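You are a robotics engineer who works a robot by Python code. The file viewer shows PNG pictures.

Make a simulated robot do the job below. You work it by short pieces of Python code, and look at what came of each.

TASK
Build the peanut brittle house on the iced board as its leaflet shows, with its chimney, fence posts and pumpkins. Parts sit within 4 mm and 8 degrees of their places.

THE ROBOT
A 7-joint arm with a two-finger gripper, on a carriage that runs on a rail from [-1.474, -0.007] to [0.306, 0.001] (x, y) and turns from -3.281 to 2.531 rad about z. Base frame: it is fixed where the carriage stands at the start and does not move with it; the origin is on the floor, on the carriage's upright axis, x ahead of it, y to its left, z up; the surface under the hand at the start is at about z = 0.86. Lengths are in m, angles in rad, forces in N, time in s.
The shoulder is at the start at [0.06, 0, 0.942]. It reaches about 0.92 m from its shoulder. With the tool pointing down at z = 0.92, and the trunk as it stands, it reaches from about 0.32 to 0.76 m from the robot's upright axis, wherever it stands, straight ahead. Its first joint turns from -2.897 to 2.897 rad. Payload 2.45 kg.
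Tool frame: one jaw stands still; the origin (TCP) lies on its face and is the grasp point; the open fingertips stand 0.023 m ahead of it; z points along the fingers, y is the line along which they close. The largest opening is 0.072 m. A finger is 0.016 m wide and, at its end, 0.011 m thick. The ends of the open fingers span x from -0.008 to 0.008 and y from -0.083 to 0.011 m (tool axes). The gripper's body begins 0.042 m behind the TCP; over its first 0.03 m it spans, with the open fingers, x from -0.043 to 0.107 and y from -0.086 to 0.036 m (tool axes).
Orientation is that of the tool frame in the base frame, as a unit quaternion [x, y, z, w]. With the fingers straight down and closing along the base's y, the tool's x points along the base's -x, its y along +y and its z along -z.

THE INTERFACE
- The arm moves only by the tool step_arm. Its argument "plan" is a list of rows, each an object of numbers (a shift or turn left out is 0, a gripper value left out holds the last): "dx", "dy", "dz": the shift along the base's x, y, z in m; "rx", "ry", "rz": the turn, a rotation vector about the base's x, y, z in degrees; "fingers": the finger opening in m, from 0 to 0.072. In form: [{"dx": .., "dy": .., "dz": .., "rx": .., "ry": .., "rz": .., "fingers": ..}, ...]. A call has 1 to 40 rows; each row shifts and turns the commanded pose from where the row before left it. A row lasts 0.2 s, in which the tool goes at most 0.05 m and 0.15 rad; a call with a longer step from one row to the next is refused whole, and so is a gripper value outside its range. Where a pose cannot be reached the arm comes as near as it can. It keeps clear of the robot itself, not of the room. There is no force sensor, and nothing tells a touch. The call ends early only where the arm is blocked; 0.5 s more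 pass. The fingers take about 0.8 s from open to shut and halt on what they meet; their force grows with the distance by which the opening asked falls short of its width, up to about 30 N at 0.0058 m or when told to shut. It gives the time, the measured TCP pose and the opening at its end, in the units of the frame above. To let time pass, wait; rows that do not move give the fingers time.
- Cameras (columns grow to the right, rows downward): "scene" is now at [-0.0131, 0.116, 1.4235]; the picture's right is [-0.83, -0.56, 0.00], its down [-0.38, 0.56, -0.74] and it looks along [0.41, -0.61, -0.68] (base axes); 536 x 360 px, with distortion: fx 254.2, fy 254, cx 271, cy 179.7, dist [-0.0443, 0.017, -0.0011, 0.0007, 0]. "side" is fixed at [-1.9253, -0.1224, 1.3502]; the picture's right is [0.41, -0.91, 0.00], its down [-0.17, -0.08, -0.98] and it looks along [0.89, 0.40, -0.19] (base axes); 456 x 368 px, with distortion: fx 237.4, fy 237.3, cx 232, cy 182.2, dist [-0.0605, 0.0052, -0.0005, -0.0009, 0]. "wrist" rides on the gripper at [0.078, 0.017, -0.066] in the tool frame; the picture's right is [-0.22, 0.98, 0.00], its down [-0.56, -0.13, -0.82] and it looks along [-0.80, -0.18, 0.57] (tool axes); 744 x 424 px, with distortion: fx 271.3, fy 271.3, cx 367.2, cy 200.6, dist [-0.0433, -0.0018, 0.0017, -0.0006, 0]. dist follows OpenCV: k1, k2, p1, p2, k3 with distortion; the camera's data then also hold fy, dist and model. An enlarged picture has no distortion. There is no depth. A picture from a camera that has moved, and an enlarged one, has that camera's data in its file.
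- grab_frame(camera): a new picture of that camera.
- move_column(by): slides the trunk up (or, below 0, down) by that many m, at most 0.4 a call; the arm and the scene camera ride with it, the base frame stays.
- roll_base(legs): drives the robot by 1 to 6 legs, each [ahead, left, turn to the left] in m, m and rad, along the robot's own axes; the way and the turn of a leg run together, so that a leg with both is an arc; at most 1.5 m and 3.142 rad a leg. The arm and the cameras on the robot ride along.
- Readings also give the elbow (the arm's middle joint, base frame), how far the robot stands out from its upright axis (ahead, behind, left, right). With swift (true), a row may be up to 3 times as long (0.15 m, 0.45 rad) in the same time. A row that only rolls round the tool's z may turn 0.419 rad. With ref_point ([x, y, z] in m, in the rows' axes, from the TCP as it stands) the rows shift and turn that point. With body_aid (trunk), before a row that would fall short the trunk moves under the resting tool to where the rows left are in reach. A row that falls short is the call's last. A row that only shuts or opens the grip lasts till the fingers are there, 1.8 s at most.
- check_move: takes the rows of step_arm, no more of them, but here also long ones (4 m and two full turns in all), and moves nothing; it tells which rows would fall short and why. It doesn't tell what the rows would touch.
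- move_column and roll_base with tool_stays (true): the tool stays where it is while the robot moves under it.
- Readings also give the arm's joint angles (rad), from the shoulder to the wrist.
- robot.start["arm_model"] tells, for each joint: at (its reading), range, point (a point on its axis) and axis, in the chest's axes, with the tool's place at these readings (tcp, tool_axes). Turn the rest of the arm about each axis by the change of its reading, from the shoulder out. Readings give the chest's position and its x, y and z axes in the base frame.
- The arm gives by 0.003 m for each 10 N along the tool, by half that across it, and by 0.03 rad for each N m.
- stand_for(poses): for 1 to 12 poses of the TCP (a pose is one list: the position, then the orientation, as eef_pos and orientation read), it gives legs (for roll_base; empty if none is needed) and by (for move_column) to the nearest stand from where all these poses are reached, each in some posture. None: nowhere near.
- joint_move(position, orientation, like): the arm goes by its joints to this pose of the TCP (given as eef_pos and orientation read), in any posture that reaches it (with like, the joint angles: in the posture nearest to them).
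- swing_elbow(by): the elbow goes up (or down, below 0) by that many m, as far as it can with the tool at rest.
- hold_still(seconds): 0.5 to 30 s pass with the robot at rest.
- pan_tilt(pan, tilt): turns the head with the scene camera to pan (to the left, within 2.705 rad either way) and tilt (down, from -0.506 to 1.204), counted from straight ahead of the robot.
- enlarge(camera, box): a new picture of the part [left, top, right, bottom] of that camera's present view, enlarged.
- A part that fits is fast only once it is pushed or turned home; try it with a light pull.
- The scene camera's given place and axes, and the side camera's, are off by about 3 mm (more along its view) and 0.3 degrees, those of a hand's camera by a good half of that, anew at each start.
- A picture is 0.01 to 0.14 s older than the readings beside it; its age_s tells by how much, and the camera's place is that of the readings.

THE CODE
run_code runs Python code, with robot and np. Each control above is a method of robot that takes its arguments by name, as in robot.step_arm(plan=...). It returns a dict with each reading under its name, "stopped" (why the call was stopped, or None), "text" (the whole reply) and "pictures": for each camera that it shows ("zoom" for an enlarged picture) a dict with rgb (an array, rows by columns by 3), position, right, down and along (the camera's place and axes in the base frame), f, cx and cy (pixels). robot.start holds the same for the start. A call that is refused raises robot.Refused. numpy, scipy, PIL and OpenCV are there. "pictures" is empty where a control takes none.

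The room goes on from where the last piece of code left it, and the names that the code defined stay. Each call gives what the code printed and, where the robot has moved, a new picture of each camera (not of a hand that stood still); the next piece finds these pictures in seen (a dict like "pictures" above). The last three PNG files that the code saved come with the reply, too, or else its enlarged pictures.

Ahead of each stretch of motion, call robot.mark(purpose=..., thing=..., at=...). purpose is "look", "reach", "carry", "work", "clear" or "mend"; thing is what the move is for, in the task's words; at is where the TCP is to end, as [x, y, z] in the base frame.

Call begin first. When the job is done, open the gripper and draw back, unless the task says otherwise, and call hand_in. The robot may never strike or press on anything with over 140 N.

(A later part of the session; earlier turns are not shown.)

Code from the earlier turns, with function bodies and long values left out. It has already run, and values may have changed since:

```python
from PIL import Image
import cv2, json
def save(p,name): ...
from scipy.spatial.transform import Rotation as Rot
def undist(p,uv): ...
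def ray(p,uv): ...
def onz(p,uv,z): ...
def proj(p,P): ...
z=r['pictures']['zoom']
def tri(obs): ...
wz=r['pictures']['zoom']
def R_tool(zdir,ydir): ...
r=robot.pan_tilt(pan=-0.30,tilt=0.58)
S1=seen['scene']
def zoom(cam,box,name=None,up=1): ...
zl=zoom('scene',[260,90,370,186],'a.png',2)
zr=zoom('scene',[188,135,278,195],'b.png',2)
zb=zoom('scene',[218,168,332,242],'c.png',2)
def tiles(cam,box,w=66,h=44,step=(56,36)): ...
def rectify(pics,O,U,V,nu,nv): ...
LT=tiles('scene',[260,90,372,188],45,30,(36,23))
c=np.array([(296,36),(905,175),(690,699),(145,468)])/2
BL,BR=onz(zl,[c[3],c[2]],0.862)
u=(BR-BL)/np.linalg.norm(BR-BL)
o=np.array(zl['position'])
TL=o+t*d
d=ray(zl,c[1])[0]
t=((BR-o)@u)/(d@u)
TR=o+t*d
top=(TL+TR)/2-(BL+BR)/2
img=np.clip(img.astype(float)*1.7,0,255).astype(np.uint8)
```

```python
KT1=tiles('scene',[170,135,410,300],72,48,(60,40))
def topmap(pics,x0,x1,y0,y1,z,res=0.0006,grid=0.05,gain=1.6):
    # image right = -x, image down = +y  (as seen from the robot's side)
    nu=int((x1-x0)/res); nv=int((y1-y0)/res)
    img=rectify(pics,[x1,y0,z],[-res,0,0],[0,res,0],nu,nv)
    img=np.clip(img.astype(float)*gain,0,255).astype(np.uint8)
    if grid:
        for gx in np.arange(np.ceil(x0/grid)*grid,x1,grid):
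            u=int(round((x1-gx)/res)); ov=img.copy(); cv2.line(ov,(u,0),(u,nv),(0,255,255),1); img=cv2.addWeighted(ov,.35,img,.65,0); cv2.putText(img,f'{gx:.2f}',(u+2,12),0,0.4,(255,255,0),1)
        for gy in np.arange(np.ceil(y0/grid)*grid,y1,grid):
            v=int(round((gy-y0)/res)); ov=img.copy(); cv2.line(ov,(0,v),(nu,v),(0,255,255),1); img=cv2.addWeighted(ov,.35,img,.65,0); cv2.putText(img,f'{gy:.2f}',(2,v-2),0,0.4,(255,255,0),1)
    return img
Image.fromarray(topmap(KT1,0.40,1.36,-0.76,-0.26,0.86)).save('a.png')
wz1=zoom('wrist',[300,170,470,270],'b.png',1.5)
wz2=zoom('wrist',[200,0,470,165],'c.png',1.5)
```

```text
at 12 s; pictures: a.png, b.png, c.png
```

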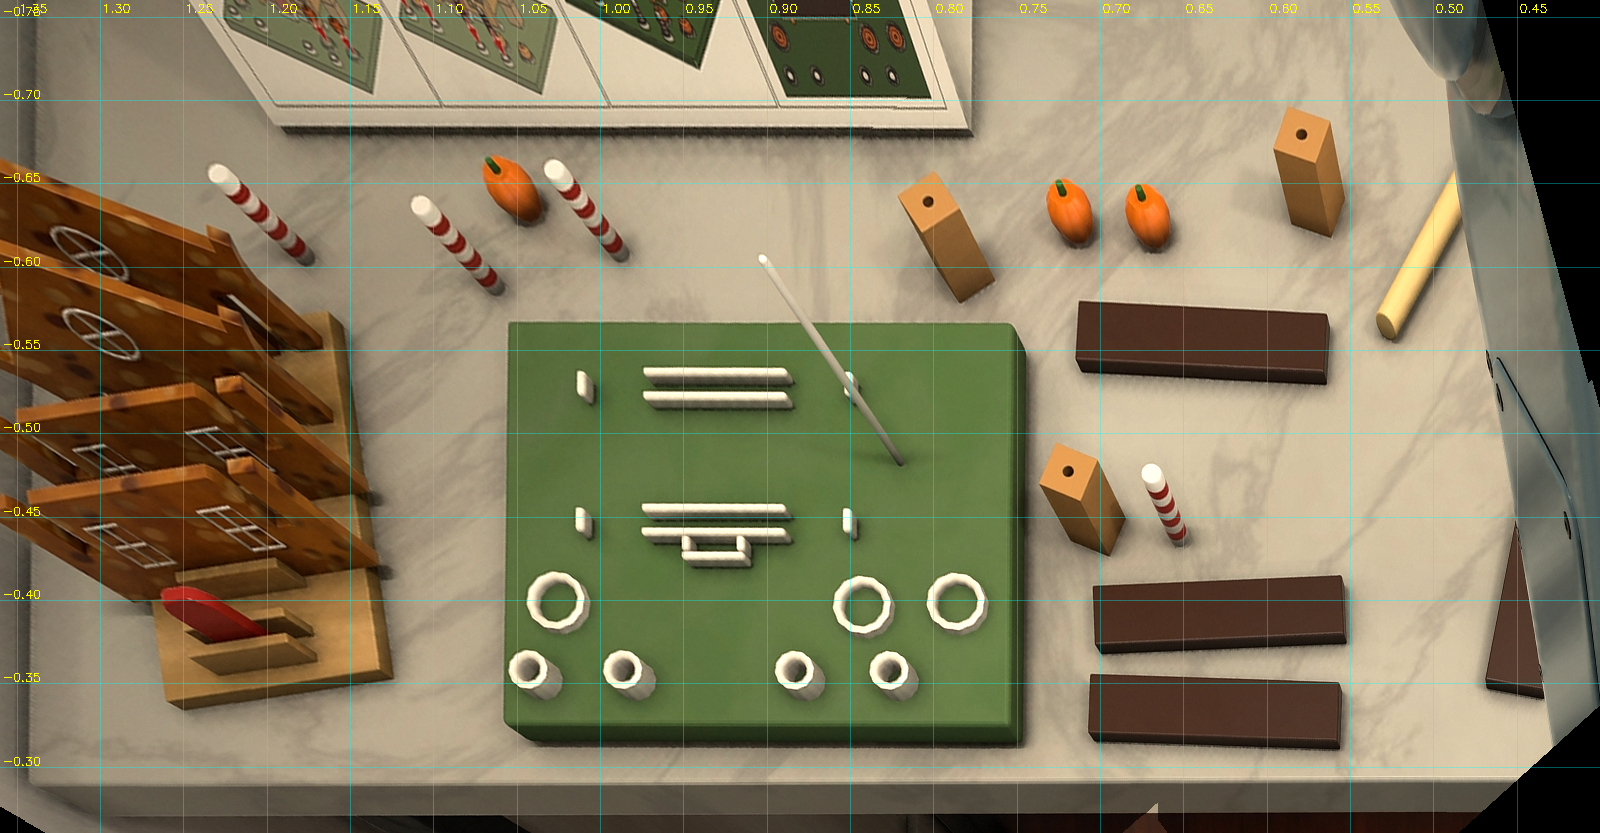

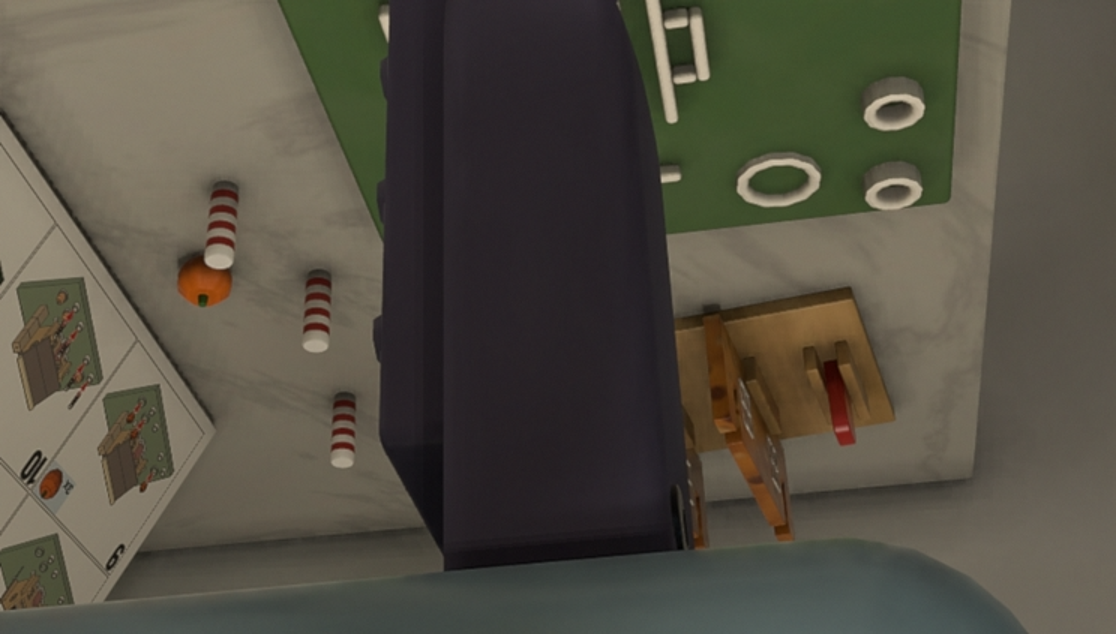

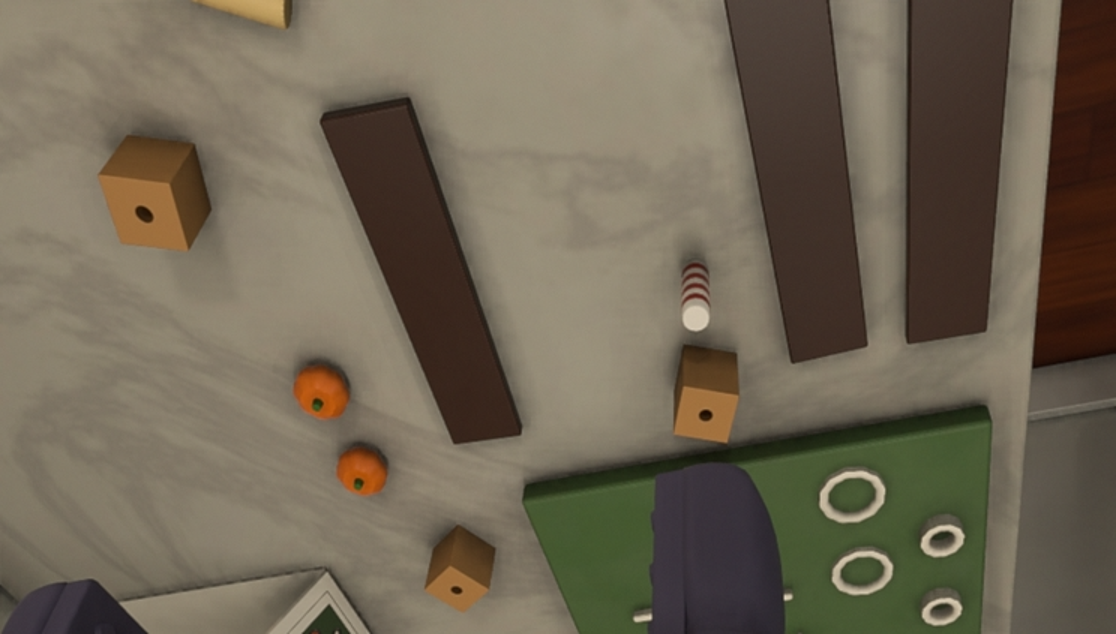

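```python
import time
AM=robot.start['arm_model']
Q0=np.array(AM['at']);PT=np.array(AM['point']);AX=np.array(AM['axis']);AX/=np.linalg.norm(AX,axis=1,keepdims=True);RG=np.array(AM['range'])
TCP0=np.array(AM['tcp']);RT0=np.array(AM['tool_axes']).T
def fk(q,all=False):
    R=np.eye(3);t=np.zeros(3);pts=[];axs=[]
    for i in range(7):
        pts.append(R@PT[i]+t);axs.append(R@AX[i])
        Ri=Rot.from_rotvec(AX[i]*(q[i]-Q0[i])).as_matrix()
        t=t+R@(PT[i]-Ri@PT[i]);R=R@Ri
    if all: return R@TCP0+t,R@RT0,np.array(pts),np.array(axs)
    return R@TCP0+t,R@RT0
for q4 in (0.035,0.1,0.2,0.3,0.4,0.5,0.6,0.8):
    q=Q0.copy();q[3]=q4;p,R,pts,_=fk(q,True);print(q4,np.linalg.norm(pts[5]-pts[1]))
q=[0.548, 0.168, -0.131, 1.33, -0.649, 2.016, -1.894]
p,R=fk(q);C=np.array([[0.8596, -0.511, 0.0], [0.511, 0.8596, 0.0], [0.0, 0.0, 1.0]]).T
print(C@p+[0.3025, 0.0011, 0.9429])
q=Q0.copy();q[4]=0;q[5]=0;q[3]=0.035;q[2]=0;q[0]=0;q[1]=0;print(fk(q,True))
za=zoom('scene',[192,148,246,188],'a.png',2)
zc=zoom('scene',[208,140,262,176],'b.png',2)
zs=zoom('side',[354,168,386,194],'c.png',2)
```

```text
0.035 0.7311708094801046
0.1 0.7328673973517332
0.2 0.7339844214524004
0.3 0.733289419174833
0.4 0.7307841919536873
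0.5 0.7264752353365223
0.6 0.720373729173996
0.8 0.7028611041783732
[ 0.5122 -0.4249  1.2173]
(array([0.0778, 0.    , 0.9126]), array([[-0.4455,  0.8946,  0.0351],
       [-0.8951, -0.4458,  0.    ],
       [ 0.0157, -0.0314,  0.9994]]), array([[ 0.06  ,  0.    , -0.1684],
       [ 0.06  ,  0.    ,  0.    ],
       [ 0.0599, -0.    ,  0.1218],
       [ 0.0983,  0.0001,  0.4059],
       [ 0.0637,  0.    ,  0.5108],
       [ 0.0714,  0.    ,  0.7311],
       [ 0.0738,  0.    ,  0.801 ]]), array([[ 0.    ,  0.    , -1.    ],
       [ 0.    ,  1.    ,  0.    ],
       [-0.    ,  0.    ,  1.    ],
       [-0.    ,  1.    , -0.    ],
       [ 0.0351, -0.    ,  0.9994],
       [ 0.0175,  0.8659,  0.4999],
       [ 0.0351,  0.    ,  0.9994]]))
at 12 s; pictures: a.png, b.png, c.png
```

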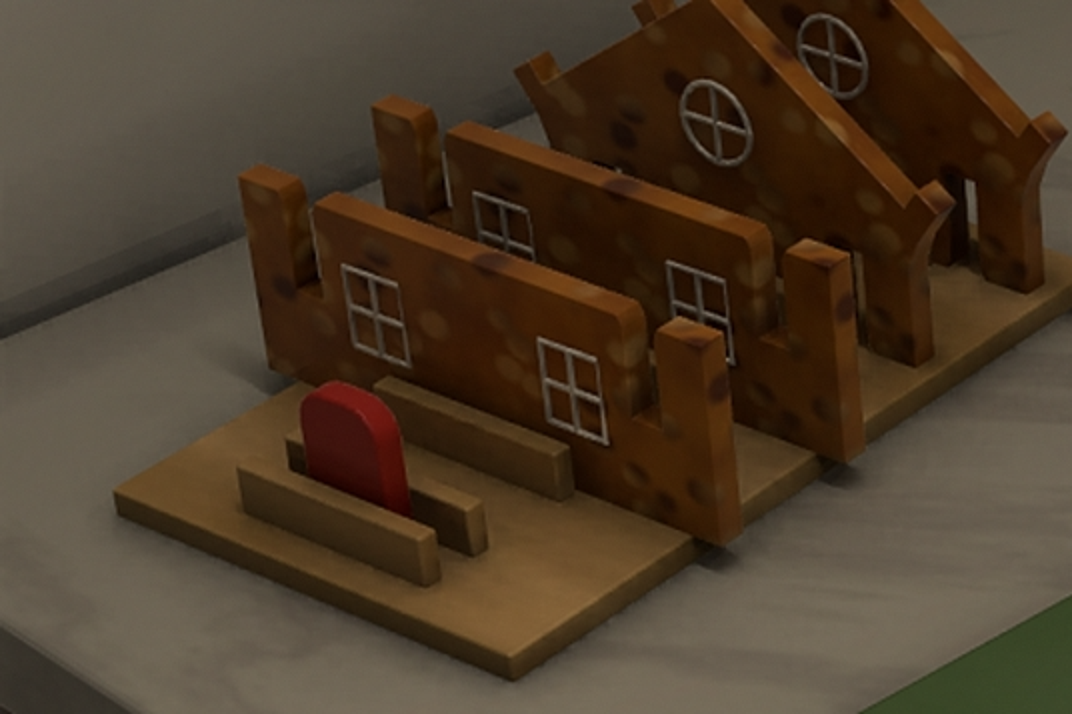

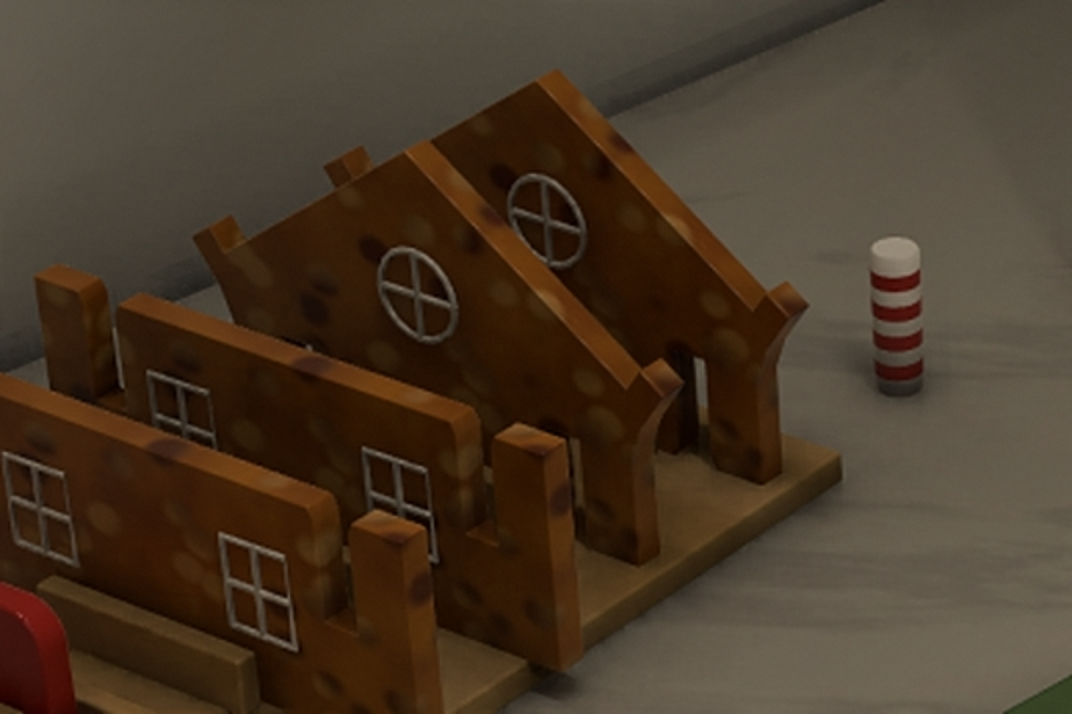

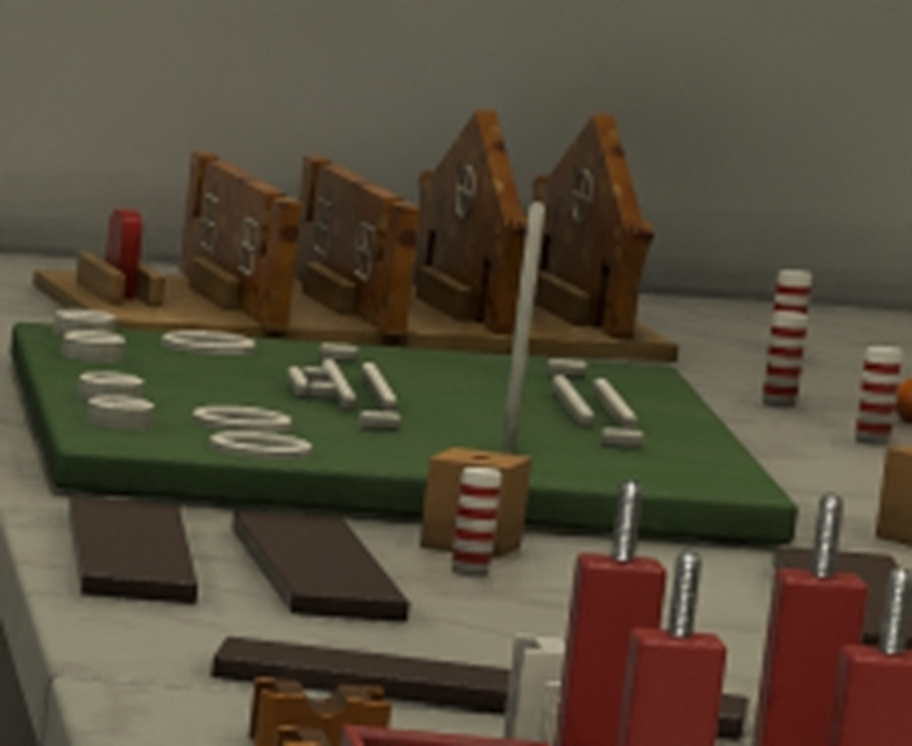

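```python
from scipy.optimize import least_squares
def sc(uv,k): return ((np.array(uv,float)+0.5)/k-0.5)
# observations: name -> list of (camgroup,pic,uv)
OB={}
def ob(n,g,p,uv,k=1): OB.setdefault(n,[]).append((g,p,sc(uv,k)))
for n,uv in dict(f4=(132,249),f3=(226,305),f2=(413,417),f1=(527,485),p3=(234,220),p2=(565,416),p1=(687,482),stick=(769,130),c1=(965,459),c2=(1005,183)).items(): ob(n,'S1',zb,uv,2)
for n,uv in dict(f1=(942,540),f2=(941,610),p1=(852,496),p2=(862,573),c1=(705,415),c2=(456,590)).items(): ob(n,'W1',wz2,uv,1.5)
for n,uv in dict(f3=(893,111),f4=(893,192),p3=(778,181),pA=(342,459),pB=(316,342),pC=(219,260),rk1=(851,289),rk2=(893,419)).items(): ob(n,'W1',wz1,uv,1.5)
for n,uv in dict(pA=(776,210),pB=(959,321),rk1=(355,591),rk2=(91,484)).items(): ob(n,'S1',zr,uv,2)
ob('pC','S1',zl,(309,567),2)
for n,uv in dict(f1=(547,296),f2=(546,317),f3=(546,350),f4=(546,365),p1=(509,283),p2=(512,305),p3=(516,363),c2=(339,314)).items(): ob(n,'W0',wz,uv)
for n,uv in dict(f4=(156,159),f3=(180,171),f2=(226,193),f1=(253,206),p3=(189,151),p2=(271,190),p1=(299,202),stick=(316,105),c1=(373,190),c2=(412,127),pA=(242,60),pB=(278,80),pC=(320,87)).items(): ob(n,'S0',z,uv)
for n,uv in dict(stick=(537,205),c1=(480,455),pA=(795,274),pC=(883,351),f1=(120,400),f2=(111,377),p1=(260,439),p2=(242,414),p3=(208,339)).items(): ob(n,'side',zs,uv,2)
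def adj(p,d,frame='cam'):
    Rc=np.c_[p['right'],p['down'],p['along']]
    q=dict(p); q['position']=np.array(p['position'])+Rc@d[:3]; R2=Rc@Rot.from_rotvec(d[3:]).as_matrix()
    q['right'],q['down'],q['along']=R2.T; return q
names=list(OB); X0=np.array([tri([(p,uv) for g,p,uv in OB[n]])[0] for n in names])
def res(v):
    dS,dW,dD=v[:6],v[6:12],v[12:18]; X=v[18:].reshape(-1,3); out=[]
    for n,x in zip(names,X):
        for g,p,uv in OB[n]:
            d={'S':dS,'W':dW,'s':dD}[g[0]]
            out+=list((proj(adj(p,d),x)[0]-uv)/0.8)
    out+=list(dS/np.r_[[.003]*3,[.005]*3])+list(dD/np.r_[[.003]*3,[.005]*3])+list(dW/np.r_[[.0016]*3,[.003]*3])
    return np.array(out)
sol=least_squares(res,np.r_[np.zeros(18),X0.ravel()],x_scale=0.001)
print(np.sqrt(np.mean(sol.fun**2)),sol.x[:18].reshape(3,6))
for n,x in zip(names,sol.x[18:].reshape(-1,3)): print(n,x,np.hypot(x[0]-.3025,x[1]-.001))
dS1=sol.x[:6];dW1=sol.x[6:12]
```

```text
0.6704598254850419 [[ 0.0014 -0.     -0.0016  0.0055 -0.0024 -0.0044]
 [ 0.0013  0.0002 -0.0002  0.0031  0.0029  0.0024]
 [ 0.0024  0.0004 -0.0003  0.0006 -0.0009 -0.0005]]
f4 [ 1.024  -0.3435  0.8838] 0.7995485214248595
f3 [ 0.9692 -0.3438  0.884 ] 0.7506275858808225
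f2 [ 0.8693 -0.344   0.8838] 0.6635706223111615
f1 [ 0.8142 -0.3437  0.8843] 0.6169717410007868
p3 [ 1.0145 -0.3886  0.8787] 0.8115919902926827
p2 [ 0.8343 -0.3868  0.8788] 0.6581547593678116
p1 [ 0.7789 -0.3884  0.879 ] 0.6153256043663535
stick [ 0.8145 -0.4741  0.9694] 0.6984645570179769
c1 [ 0.7068 -0.4519  0.8912] 0.6070693196005521
c2 [ 0.7887 -0.6084  0.8905] 0.77956752185863
pA [ 1.1922 -0.6182  0.8935] 1.0839973766568458
pB [ 1.0749 -0.5991  0.8943] 0.9781001138187868
pC [ 1.001  -0.621   0.8934] 0.9353207176666481
rk1 [ 1.133  -0.3591  0.8637] 0.9052283687118554
rk2 [ 1.2614 -0.3392  0.8646] 1.0174752480229126
at 12 s; pictures: none, as the robot has not moved
```

```python
A=lambda p:adj(p,dS1)
zA=A(za);zC=A(zc)
ZR=0.864
rk=onz(zA,sc([(113,491),(513,656)],2),ZR); rk3=onz(zC,sc([(841,453)],2),ZR); print(rk,rk3)
ur=(rk[0]-rk[1]);ur/=np.linalg.norm(ur); vr=(rk3[0]-rk[1]); print(np.degrees(np.arctan2(ur[1],ur[0])),np.degrees(np.arctan2(vr[1],vr[0])),np.linalg.norm(rk[0]-rk[1]),np.linalg.norm(vr))
b=onz(zA,sc([(724,545),(743,535),(269,367),(846,463),(865,452),(917,366),(935,356),(1030,293),(1046,284)],2),ZR);print(b)
vr/=np.linalg.norm(vr)
print(np.c_[(b-rk[1])@ur,(b-rk[1])@vr])
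RT=[A(p) for p in tiles('scene',[190,138,262,190],45,30,(14,11))]
def face(pics,O,U,w,h,z0,res=0.0002,gain=2.0,u0=0):
    nu=int(w/res);nv=int(h/res)
    O=np.array([O[0],O[1],z0+h])+np.array(U)*u0
    img=rectify(pics,O,np.array(U)*res,[0,0,-res],nu,nv); img=np.clip(img*gain,0,255).astype(np.uint8)
    ov=img.copy()
    for k in range(0,nu,50): cv2.line(ov,(k,0),(k,nv),(0,255,255),1); cv2.putText(img,str(int(round((k*res+u0)*1000))),(k+2,10),0,0.35,(255,255,0),1)
    for k in range(nv,0,-50): cv2.line(ov,(0,k),(nu,k),(0,255,255),1); cv2.putText(img,str(int(round((nv-k)*res*1000))),(2,k-2),0,0.35,(255,255,0),1)
    return cv2.addWeighted(ov,.25,img,.75,0)
Image.fromarray(face(RT,b[0],ur,0.18,0.08,ZR-0.01,u0=-0.01)).save('a.png')
Image.fromarray(face(RT,b[5],ur,0.18,0.12,ZR-0.01,u0=-0.03)).save('b.png')
Image.fromarray(face(RT,b[7],ur,0.18,0.12,ZR-0.01,u0=-0.03)).save('c.png')
```

```text
[[ 1.2623 -0.3394  0.864 ]
 [ 1.1347 -0.3603  0.864 ]] [[ 1.169  -0.5766  0.864 ]]
9.29711420500522 -80.96622061060418 0.12936890727829503 0.21899667062835065
[[ 1.1356 -0.4229  0.864 ]
 [ 1.1357 -0.4288  0.864 ]
 [ 1.284  -0.3994  0.864 ]
 [ 1.1423 -0.4668  0.864 ]
 [ 1.1428 -0.4733  0.864 ]
 [ 1.1645 -0.5097  0.864 ]
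 [ 1.1649 -0.5161  0.864 ]
 [ 1.1709 -0.5544  0.864 ]
 [ 1.1713 -0.5605  0.864 ]]
[[-0.0092  0.062 ]
 [-0.0101  0.0678]
 [ 0.1411  0.0621]
 [-0.0096  0.1064]
 [-0.0102  0.1129]
 [ 0.0053  0.1522]
 [ 0.0046  0.1586]
 [ 0.0044  0.1974]
 [ 0.0038  0.2034]]
at 12 s; pictures: a.png, b.png, c.png
```

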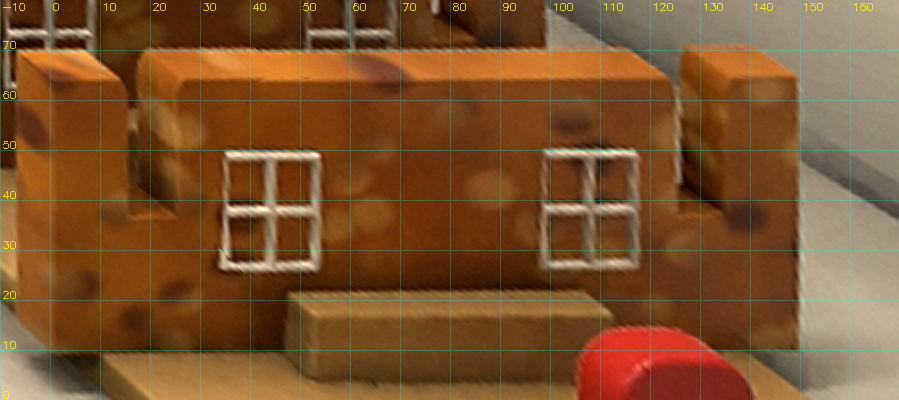

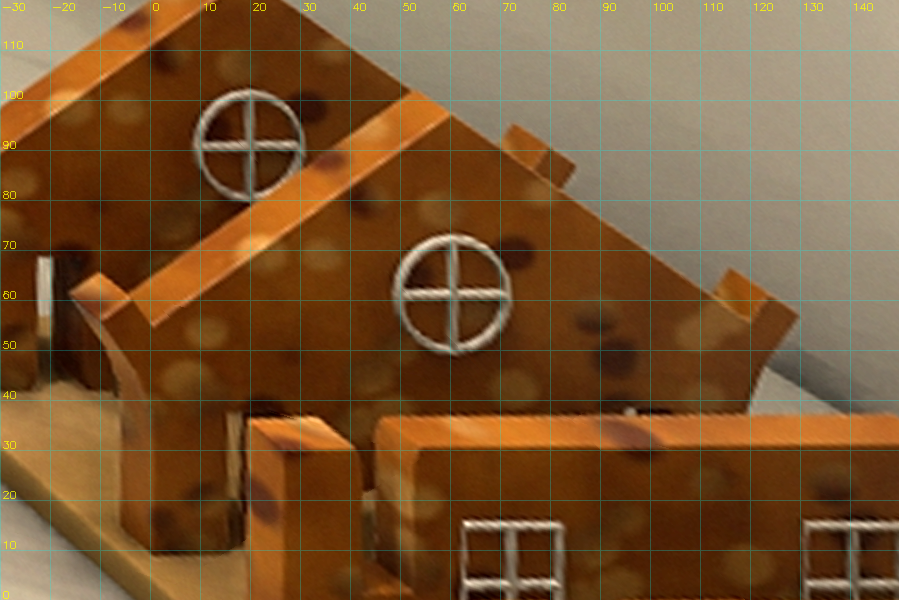

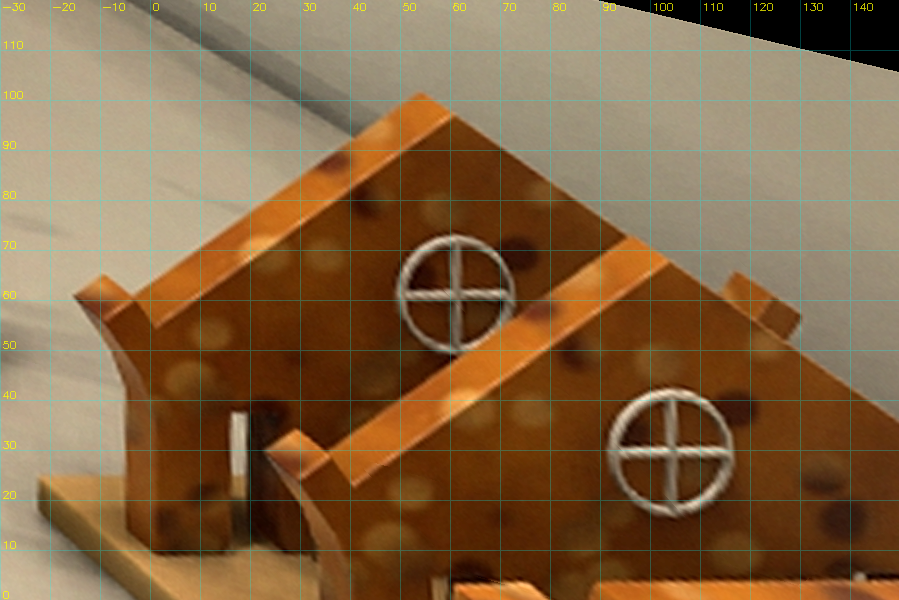

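```python
from scipy.spatial.transform import Slerp
from scipy.ndimage import gaussian_filter1d
def ori(yaw,pitch,roll=0):
    y,p=np.radians([yaw,pitch])
    zz=np.array([np.cos(p)*np.cos(y),np.cos(p)*np.sin(y),-np.sin(p)]); xx=np.array([np.sin(p)*np.cos(y),np.sin(p)*np.sin(y),np.cos(p)])
    return Rot.from_matrix(np.c_[xx,np.cross(zz,xx),zz])*Rot.from_rotvec([0,0,np.radians(roll)])
def ypr(R):
    M=R.as_matrix(); zz=M[:,2]; y=np.degrees(np.arctan2(zz[1],zz[0])); p=np.degrees(np.arcsin(-zz[2]))
    return np.array([y,p,np.degrees((ori(y,p).inv()*R).as_rotvec()[2])])
ST={}
def upd(r):
    ST.update(p=np.array(r['eef_pos']),R=Rot.from_quat(r['orientation']),g=r['finger_gap'],q=np.array(r['joint angles']),cp=np.array(r['chest position']),C=np.array(r['chest axes']).T,t=r['t'],raw=r)
    return r
def show():
    print('t',ST['t'],'p',ST['p'],'ypr',ypr(ST['R']).round(2),'gap',ST['g'],'q',ST['q'],'chest z',ST['cp'][2],'stopped',ST['raw'].get('stopped'))
def mkrows(wps,p0=None,R0=None,v=0.2,w=0.65,blend=0.02,ease=True):
    """wps: list of (pos,Rot,fingers|None[,speed]); corners are rounded"""
    p0=ST['p'] if p0 is None else p0; R0=ST['R'] if R0 is None else R0
    P=[np.array(p0)];Rs=[R0];T=[0];F=[]
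    for wp in wps:
        p=np.array(wp[0],float);R=wp[1] if wp[1] is not None else Rs[-1]
        vv=wp[3] if len(wp)>3 else v
        d=max(np.linalg.norm(p-P[-1])/vv,(R*Rs[-1].inv()).magnitude()/(w*min(1,vv/v*2)),0.02)
        F.append((T[-1],wp[2] if len(wp)>2 else None));P.append(p);Rs.append(R);T.append(T[-1]+d)
    sig=blend/v*1.5 if ease else 0.01; pad=2*sig; dt=0.01
    tt=np.arange(-pad,T[-1]+pad+dt,dt); tc=np.clip(tt,0,T[-1])
    PP=np.array([np.interp(tc,T,np.array(P)[:,i]) for i in range(3)]).T
    QQ=Slerp(T,Rot.concatenate(Rs))(tc).as_quat()
    for i in range(1,len(QQ)):
        if QQ[i]@QQ[i-1]<0: QQ[i]*=-1
    PS=gaussian_filter1d(PP,sig/dt,axis=0,mode='nearest');QS=gaussian_filter1d(QQ,sig/dt,axis=0,mode='nearest')
    n=max(1,int(np.ceil((tt[-1]-tt[0])/0.2))); idx=np.round(np.linspace(0,len(tt)-1,n+1)).astype(int)
    ps=PS[idx];rs=[Rot.from_quat(q) for q in QS[idx]];ps[0]=P[0];ps[-1]=P[-1];rs[0]=Rs[0];rs[-1]=Rs[-1]
    rows=[];fi=0
    for i in range(n):
        d=ps[i+1]-ps[i];rv=np.degrees((rs[i+1]*rs[i].inv()).as_rotvec())
        row=dict(dx=float(d[0]),dy=float(d[1]),dz=float(d[2]),rx=float(rv[0]),ry=float(rv[1]),rz=float(rv[2]))
        while fi<len(F) and (F[fi][0]<=tt[idx[i]]+(pad+1e-6 if fi==0 else 0) or i==n-1):
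            if F[fi][1] is not None: row['fingers']=float(F[fi][1])
            fi+=1
        rows.append(row)
    return rows,ps,rs
def fkw(q,cp=None,C=None):
    cp=ST['cp'] if cp is None else cp; C=ST['C'] if C is None else C
    p,R,pts,axs=fk(q,True); return C@p+cp,C@R,pts@C.T+cp,axs@C.T
def ik(p,R,q,cp=None,C=None,it=40):
    q=np.array(q,float);Rm=R.as_matrix()
    for k in range(it):
        pp,RR,pts,axs=fkw(q,cp,C)
        e=np.r_[p-pp,0.2*Rot.from_matrix(Rm@RR.T).as_rotvec()]
        if np.linalg.norm(e)<5e-5: break
        J=np.r_[np.cross(axs,pp-pts).T,0.2*axs.T]
        dq=J.T@np.linalg.solve(J@J.T+1e-4*np.eye(6),e); m=np.abs(dq).max()
        q=np.clip(q+dq*min(1,0.2/m),RG[:,0],RG[:,1])
    return q,np.linalg.norm(e)
def simik(ps,rs,q=None,cp=None,C=None,every=3):
    q=ST['q'] if q is None else q;out=[]
    for i,(p,R) in enumerate(zip(ps,rs)):
        q,e=ik(p,R,q,cp,C);out.append(q)
        if every and (i%every==0 or i==len(ps)-1): print(i,p,q.round(2),round(e,4),'elb',fkw(q,cp,C)[2][3].round(3))
    return out
upd(robot.grab_frame(camera='side')); show()
L1=([0.80,-0.43,1.09],ori(-20,38),0.03)
for sgn in (1,-1):
    mid=([0.62,-0.43,1.17],ori(-10,70,sgn*90),None)
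    rows,ps,rs=mkrows([(mid[0],mid[1],0.03),L1,([1.0,-0.42,0.99],ori(-6,20),None),([1.125,-0.426,0.91],ori(-3,15),None)])
    print(sgn,len(rows)); simik(ps,rs,every=4)
    print(robot.check_move(plan=rows[:40])['text'])
zh=zoom('side',[355,120,395,160],'a.png',2)
```

```text
Traceback (most recent call last):
  File "code16", line 63, in <module>
    upd(robot.grab_frame(camera='side')); show()
    ~~~^^^^^^^^^^^^^^^^^^^^^^^^^^^^^^^^^
  File "code16", line 13, in upd
    ST.update(p=np.array(r['eef_pos']),R=Rot.from_quat(r['orientation']),g=r['finger_gap'],q=np.array(r['joint angles']),cp=np.array(r['chest position']),C=np.array(r['chest axes']).T,t=r['t'],raw=r)
                         ~^^^^^^^^^^^
KeyError: 'eef_pos'
at 12 s; pictures: none, as the robot has not moved
```

```python
print(robot.grab_frame(camera='side').keys())
upd({'eef_pos':[0.5131,-0.4241,1.2169],'orientation':[-0.006,1.0,-0.001,0.0],'finger_gap':0.072,'joint angles':[0.548,0.168,-0.131,1.33,-0.649,2.016,-1.894],'chest position':[0.3025,0.0011,0.9429],'chest axes':[[0.8596,-0.511,0.0],[0.511,0.8596,0.0],[0,0,1.0]],'t':11.7}); show()
L1=([0.80,-0.43,1.09],ori(-20,38),0.03)
for sgn in (1,-1):
    mid=([0.62,-0.43,1.17],ori(-10,70,sgn*90),None)
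    rows,ps,rs=mkrows([(mid[0],mid[1],0.03),L1,([1.0,-0.42,0.99],ori(-6,20),None),([1.125,-0.426,0.91],ori(-3,15),None)],w=0.7)
    print(sgn,len(rows)); simik(ps,rs,every=4)
    print(robot.check_move(plan=rows[:40])['text'])
zh=zoom('side',[355,120,395,160],'a.png',2)
```

```text
dict_keys(['stopped', 'text', 'taken', 'pictures'])
t 11.7 p [ 0.5131 -0.4241  1.2169] ypr [-89.66  89.89  89.66] gap 0.072 q [ 0.548  0.168 -0.131  1.33  -0.649  2.016 -1.894] chest z 0.9429 stopped None
1 34
0 [ 0.5131 -0.4241  1.2169] [ 0.55  0.17 -0.13  1.33 -0.65  2.01 -1.89] 0.0 elb [ 0.399 -0.124  1.337]
4 [ 0.5384 -0.4255  1.2058] [ 0.55  0.15 -0.08  1.39 -0.53  1.84 -2.08] 0.0 elb [ 0.398 -0.119  1.338]
8 [ 0.58   -0.4278  1.1875] [ 0.57  0.15 -0.01  1.46 -0.34  1.62 -2.49] 0.0 elb [ 0.399 -0.118  1.338]
12 [ 0.6233 -0.4299  1.1685] [ 0.6   0.18  0.08  1.49 -0.16  1.46 -2.95] 0.0 elb [ 0.404 -0.13   1.335]
16 [ 0.6867 -0.43    1.1404] [ 1.11  0.26  0.86  1.62 -0.26  0.99 -3.  ] 0.0004 elb [ 0.373 -0.159  1.329]
20 [ 0.7525 -0.43    1.1111] [ 1.2   0.45  1.2   1.71 -0.59  0.6  -3.  ] 0.0 elb [ 0.358 -0.223  1.302]
24 [ 0.8378 -0.4281  1.0711] [ 1.02  0.66  1.17  1.7  -0.92  0.31 -2.97] 0.0 elb [ 0.394 -0.289  1.255]
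28 [ 0.9765 -0.4214  1.0014] [ 0.65  0.92  0.94  1.45 -1.02 -0.02 -2.88] 0.0 elb [ 0.507 -0.33   1.171]
32 [ 1.1064 -0.4251  0.9219] [ 0.44  1.54  1.61  0.88 -1.57  0.37 -3.  ] 0.0673 elb [ 0.613 -0.344  0.956]
34 [ 1.125 -0.426  0.91 ] [ 0.36  1.62  1.78  0.74 -1.57  0.44 -3.  ] 0.1125 elb [ 0.637 -0.323  0.931]
every row is in reach
-1 38
0 [ 0.5131 -0.4241  1.2169] [ 0.55  0.17 -0.13  1.33 -0.65  2.01 -1.89] 0.0 elb [ 0.399 -0.124  1.337]
4 [ 0.5341 -0.4253  1.2077] [ 0.52  0.19 -0.16  1.33 -0.56  2.   -1.53] 0.0 elb [ 0.406 -0.132  1.334]
8 [ 0.5672 -0.4271  1.1931] [ 0.46  0.21 -0.21  1.36 -0.37  1.88 -0.93] 0.0 elb [ 0.413 -0.135  1.332]
12 [ 0.6008 -0.4289  1.1784] [ 0.37  0.2  -0.27  1.43 -0.17  1.67 -0.29] 0.0 elb [ 0.419 -0.129  1.333]
16 [ 0.6435 -0.43    1.1595] [ 0.28  0.22 -0.32  1.5   0.03  1.47  0.3 ] 0.0 elb [ 0.43  -0.129  1.331]
20 [ 0.7    -0.43    1.1345] [ 0.21  0.26 -0.35  1.58  0.36  1.25  0.79] 0.0 elb [ 0.448 -0.134  1.326]
24 [ 0.7557 -0.43    1.1097] [ 0.1   0.3  -0.38  1.67  0.72  0.94  1.24] 0.0 elb [ 0.468 -0.133  1.32 ]
28 [ 0.8318 -0.4284  1.074 ] [ 0.03  0.4  -0.33  1.7   1.19  0.64  1.42] 0.0 elb [ 0.509 -0.143  1.303]
32 [ 0.9737 -0.4215  1.0029] [ 0.06  0.72 -0.14  1.45  1.69  0.68  0.9 ] 0.0 elb [ 0.596 -0.201  1.223]
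36 [ 1.1045 -0.425   0.9231] [ 0.01  1.14 -0.1   0.89  1.7   0.66  1.  ] 0.0 elb [ 0.68  -0.234  1.079]
38 [ 1.125 -0.426  0.91 ] [ 0.    1.23 -0.12  0.72  1.64  0.64  1.11] 0.0 elb [ 0.691 -0.236  1.041]
every row is in reach
at 12 s; pictures: scene, wrist, side, a.png
```

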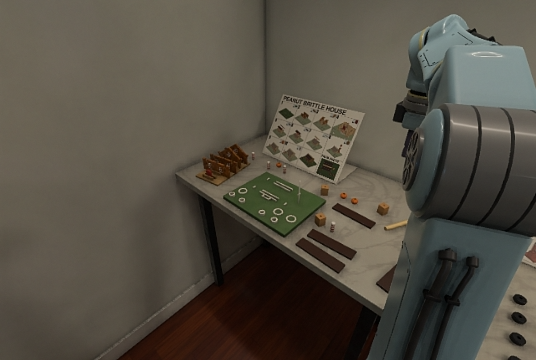

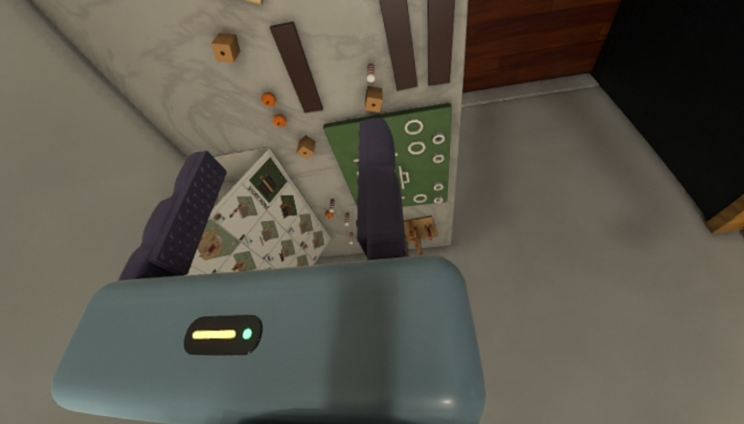

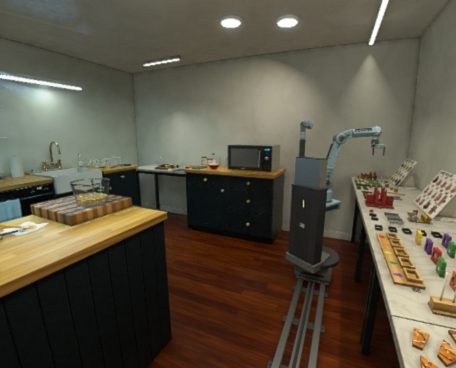

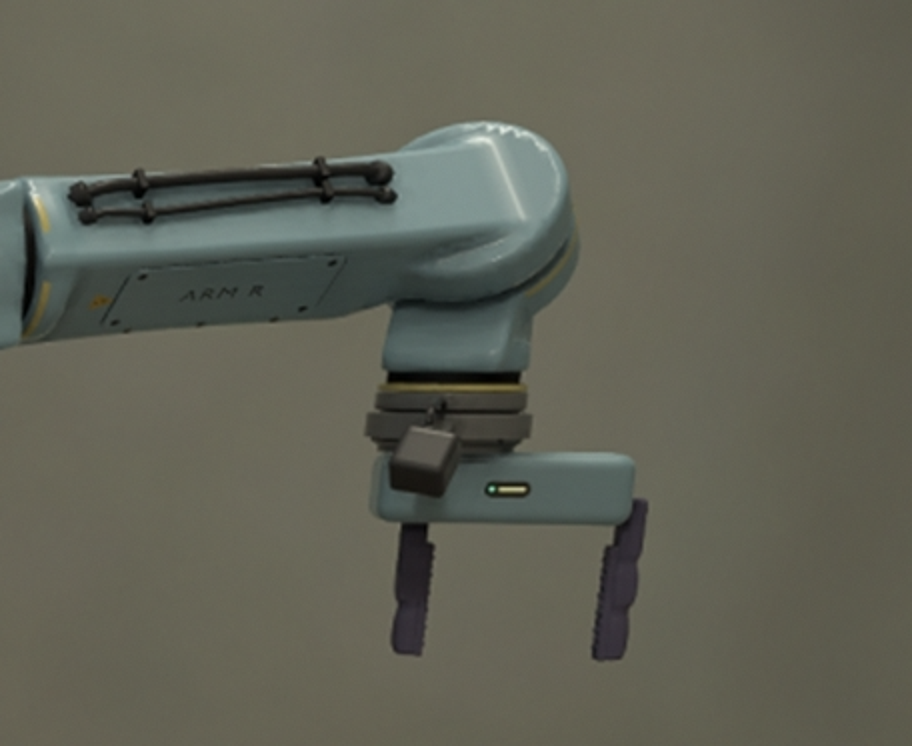

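```python
CMD={}
def go(wps,v=0.2,w=0.7,blend=0.02,check=False,extra=None,base=None,**kw):
    p0,R0=(CMD['p'],CMD['R']) if (CMD and base!='meas') else (ST['p'],ST['R'])
    rows,ps,rs=mkrows(wps,p0,R0,v=v,w=w,blend=blend)
    if extra: rows+=extra
    if check:
        simik(ps,rs,every=4); print(len(rows),robot.check_move(plan=rows[:40])['text']); return
    for k in range(0,len(rows),40):
        r=upd(robot.step_arm(plan=rows[k:k+40],**kw))
        if r['stopped']: break
    CMD.update(p=ps[-1].copy(),R=rs[-1])
    e=ST['p']-CMD['p'];er=np.degrees((ST['R']*CMD['R'].inv()).as_rotvec())
    show(); print('   rows',len(rows),'err mm',(e*1000).round(1),'deg',er.round(2))
    tail=r['text'].split('head pan, tilt')[1].split('\n',1)
    if len(tail)>1: print('   NOTE:',tail[1])
    return r
robot.mark(purpose='reach',thing='first long wall in the rack',at=[1.125,-0.426,0.91])
r=go([([0.62,-0.43,1.17],ori(-10,70,-90),0.03),([0.80,-0.43,1.09],ori(-20,38),None)])
WV={}
def wtiles(box=(120,0,640,270),w=186,h=106,step=(150,84)): return tiles('wrist',box,w,h,step)
def wview(name,**kw):
    WV[name]=dict(full=robot.grab_frame(camera='wrist')['pictures']['wrist'],tiles=wtiles(**kw),p=ST['p'].copy(),R=ST['R'],q=ST['q'].copy()); return WV[name]
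v=wview('L1')
Image.fromarray(topmap(v['tiles'],0.72,1.30,-0.70,-0.28,0.874,res=0.0004,gain=1.3)).save('a.png')
```

```text
t 18.0 p [ 0.7998 -0.4301  1.0894] ypr [-19.89  37.86  -0.02] gap 0.0303 q [ 0.     0.339 -0.405  1.728  1.037  0.658  1.562] chest z 0.9429 stopped None
   rows 29 err mm [-0.2 -0.1 -0.6] deg [-0.06 -0.13  0.12]
Traceback (most recent call last):
  File "code18", line 23, in wview
    WV[name]=dict(full=robot.grab_frame(camera='wrist')['pictures']['wrist'],tiles=wtiles(**kw),p=ST['p'].copy(),R=ST['R'],q=ST['q'].copy()); return WV[name]
                                                                                   ~~~~~~^^^^^^
  File "code18", line 21, in wtiles
    def wtiles(box=(120,0,640,270),w=186,h=106,step=(150,84)): return tiles('wrist',box,w,h,step)
                                                                      ~~~~~^^^^^^^^^^^^^^^^^^^^^^
  File "code11", line 8, in tiles
    out.append(zoom(cam,[x,y,x+w,y+h]))
               ~~~~^^^^^^^^^^^^^^^^^^^
  File "code10", line 4, in zoom
    p=robot.enlarge(camera=cam,box=[int(v) for v in box])['pictures']['zoom']
      ~~~~~~~~~~~~~^^^^^^^^^^^^^^^^^^^^^^^^^^^^^^^^^^^^^^
Refused: 756 is not a number from 0 to 744
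at 18 s; pictures: scene, wrist, side, 106_zoom.png, 107_zoom.png, 108_zoom.png
```

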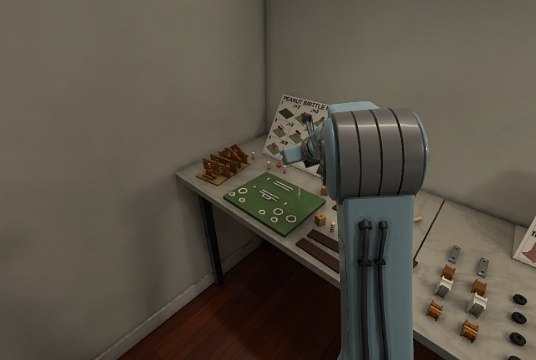

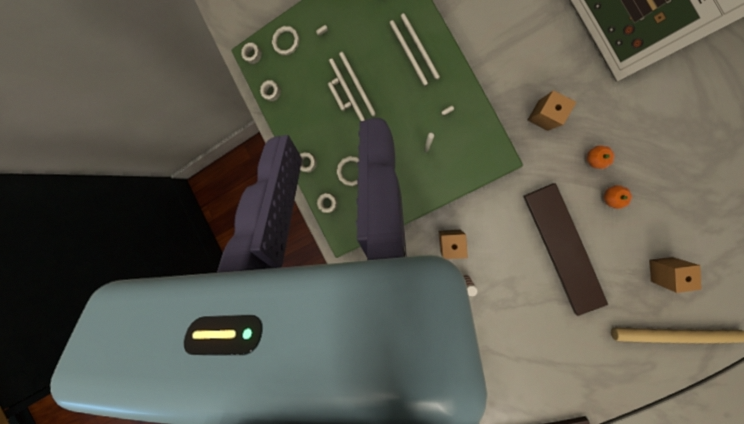

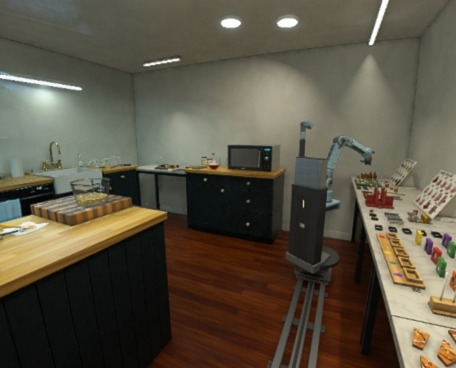

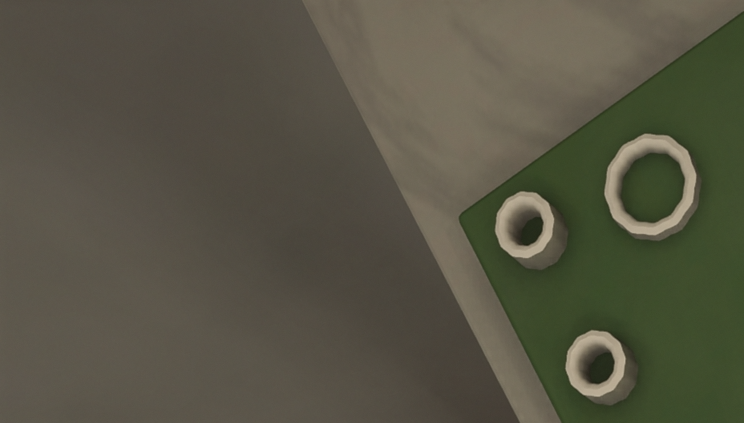

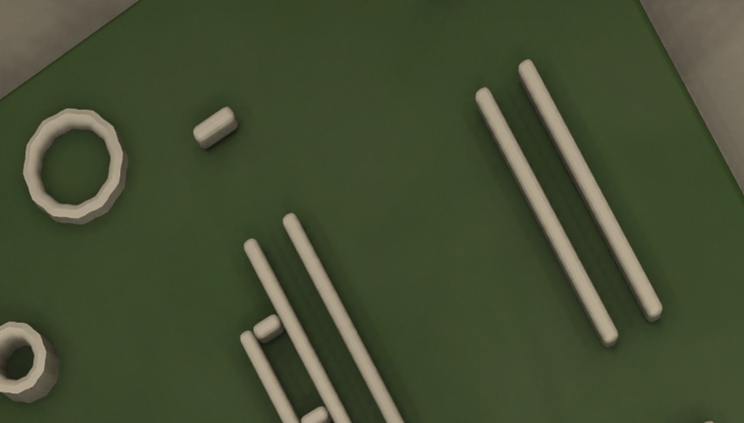

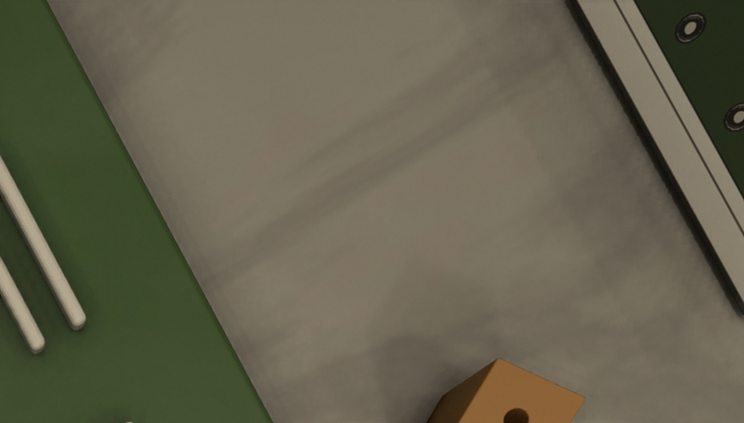

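```python
SZ={'wrist':(744,424),'scene':(536,360),'side':(456,368)}
def tiles(cam,box,w=66,h=44,step=(56,36)):
    Wd,H=SZ[cam]
    xs=np.linspace(box[0],max(box[0],box[2]-w),max(1,int(np.ceil((box[2]-w-box[0])/step[0]))+1))
    ys=np.linspace(box[1],max(box[1],box[3]-h),max(1,int(np.ceil((box[3]-h-box[1])/step[1]))+1))
    out=[]
    for y in ys:
        for x in xs:
            x0=int(np.clip(x,0,Wd-w));y0=int(np.clip(y,0,H-h)); out.append(zoom(cam,[x0,y0,x0+w,y0+h]))
    return out
t0=time.time()
v=wview('L1',box=(190,0,744,350)); print(time.time()-t0,len(v['tiles']))
Image.fromarray(topmap(v['tiles'],0.72,1.10,-0.58,-0.29,0.879,res=0.0003,gain=1.3)).save('a.png')
Image.fromarray(topmap(v['tiles'],0.42,0.85,-0.72,-0.40,0.863,res=0.0004,gain=1.3)).save('b.png')
zh=zoom('scene',[270,105,350,175],'c.png',2)
```

```text
6.179185390472412 16
at 18 s; pictures: a.png, b.png, c.png
```

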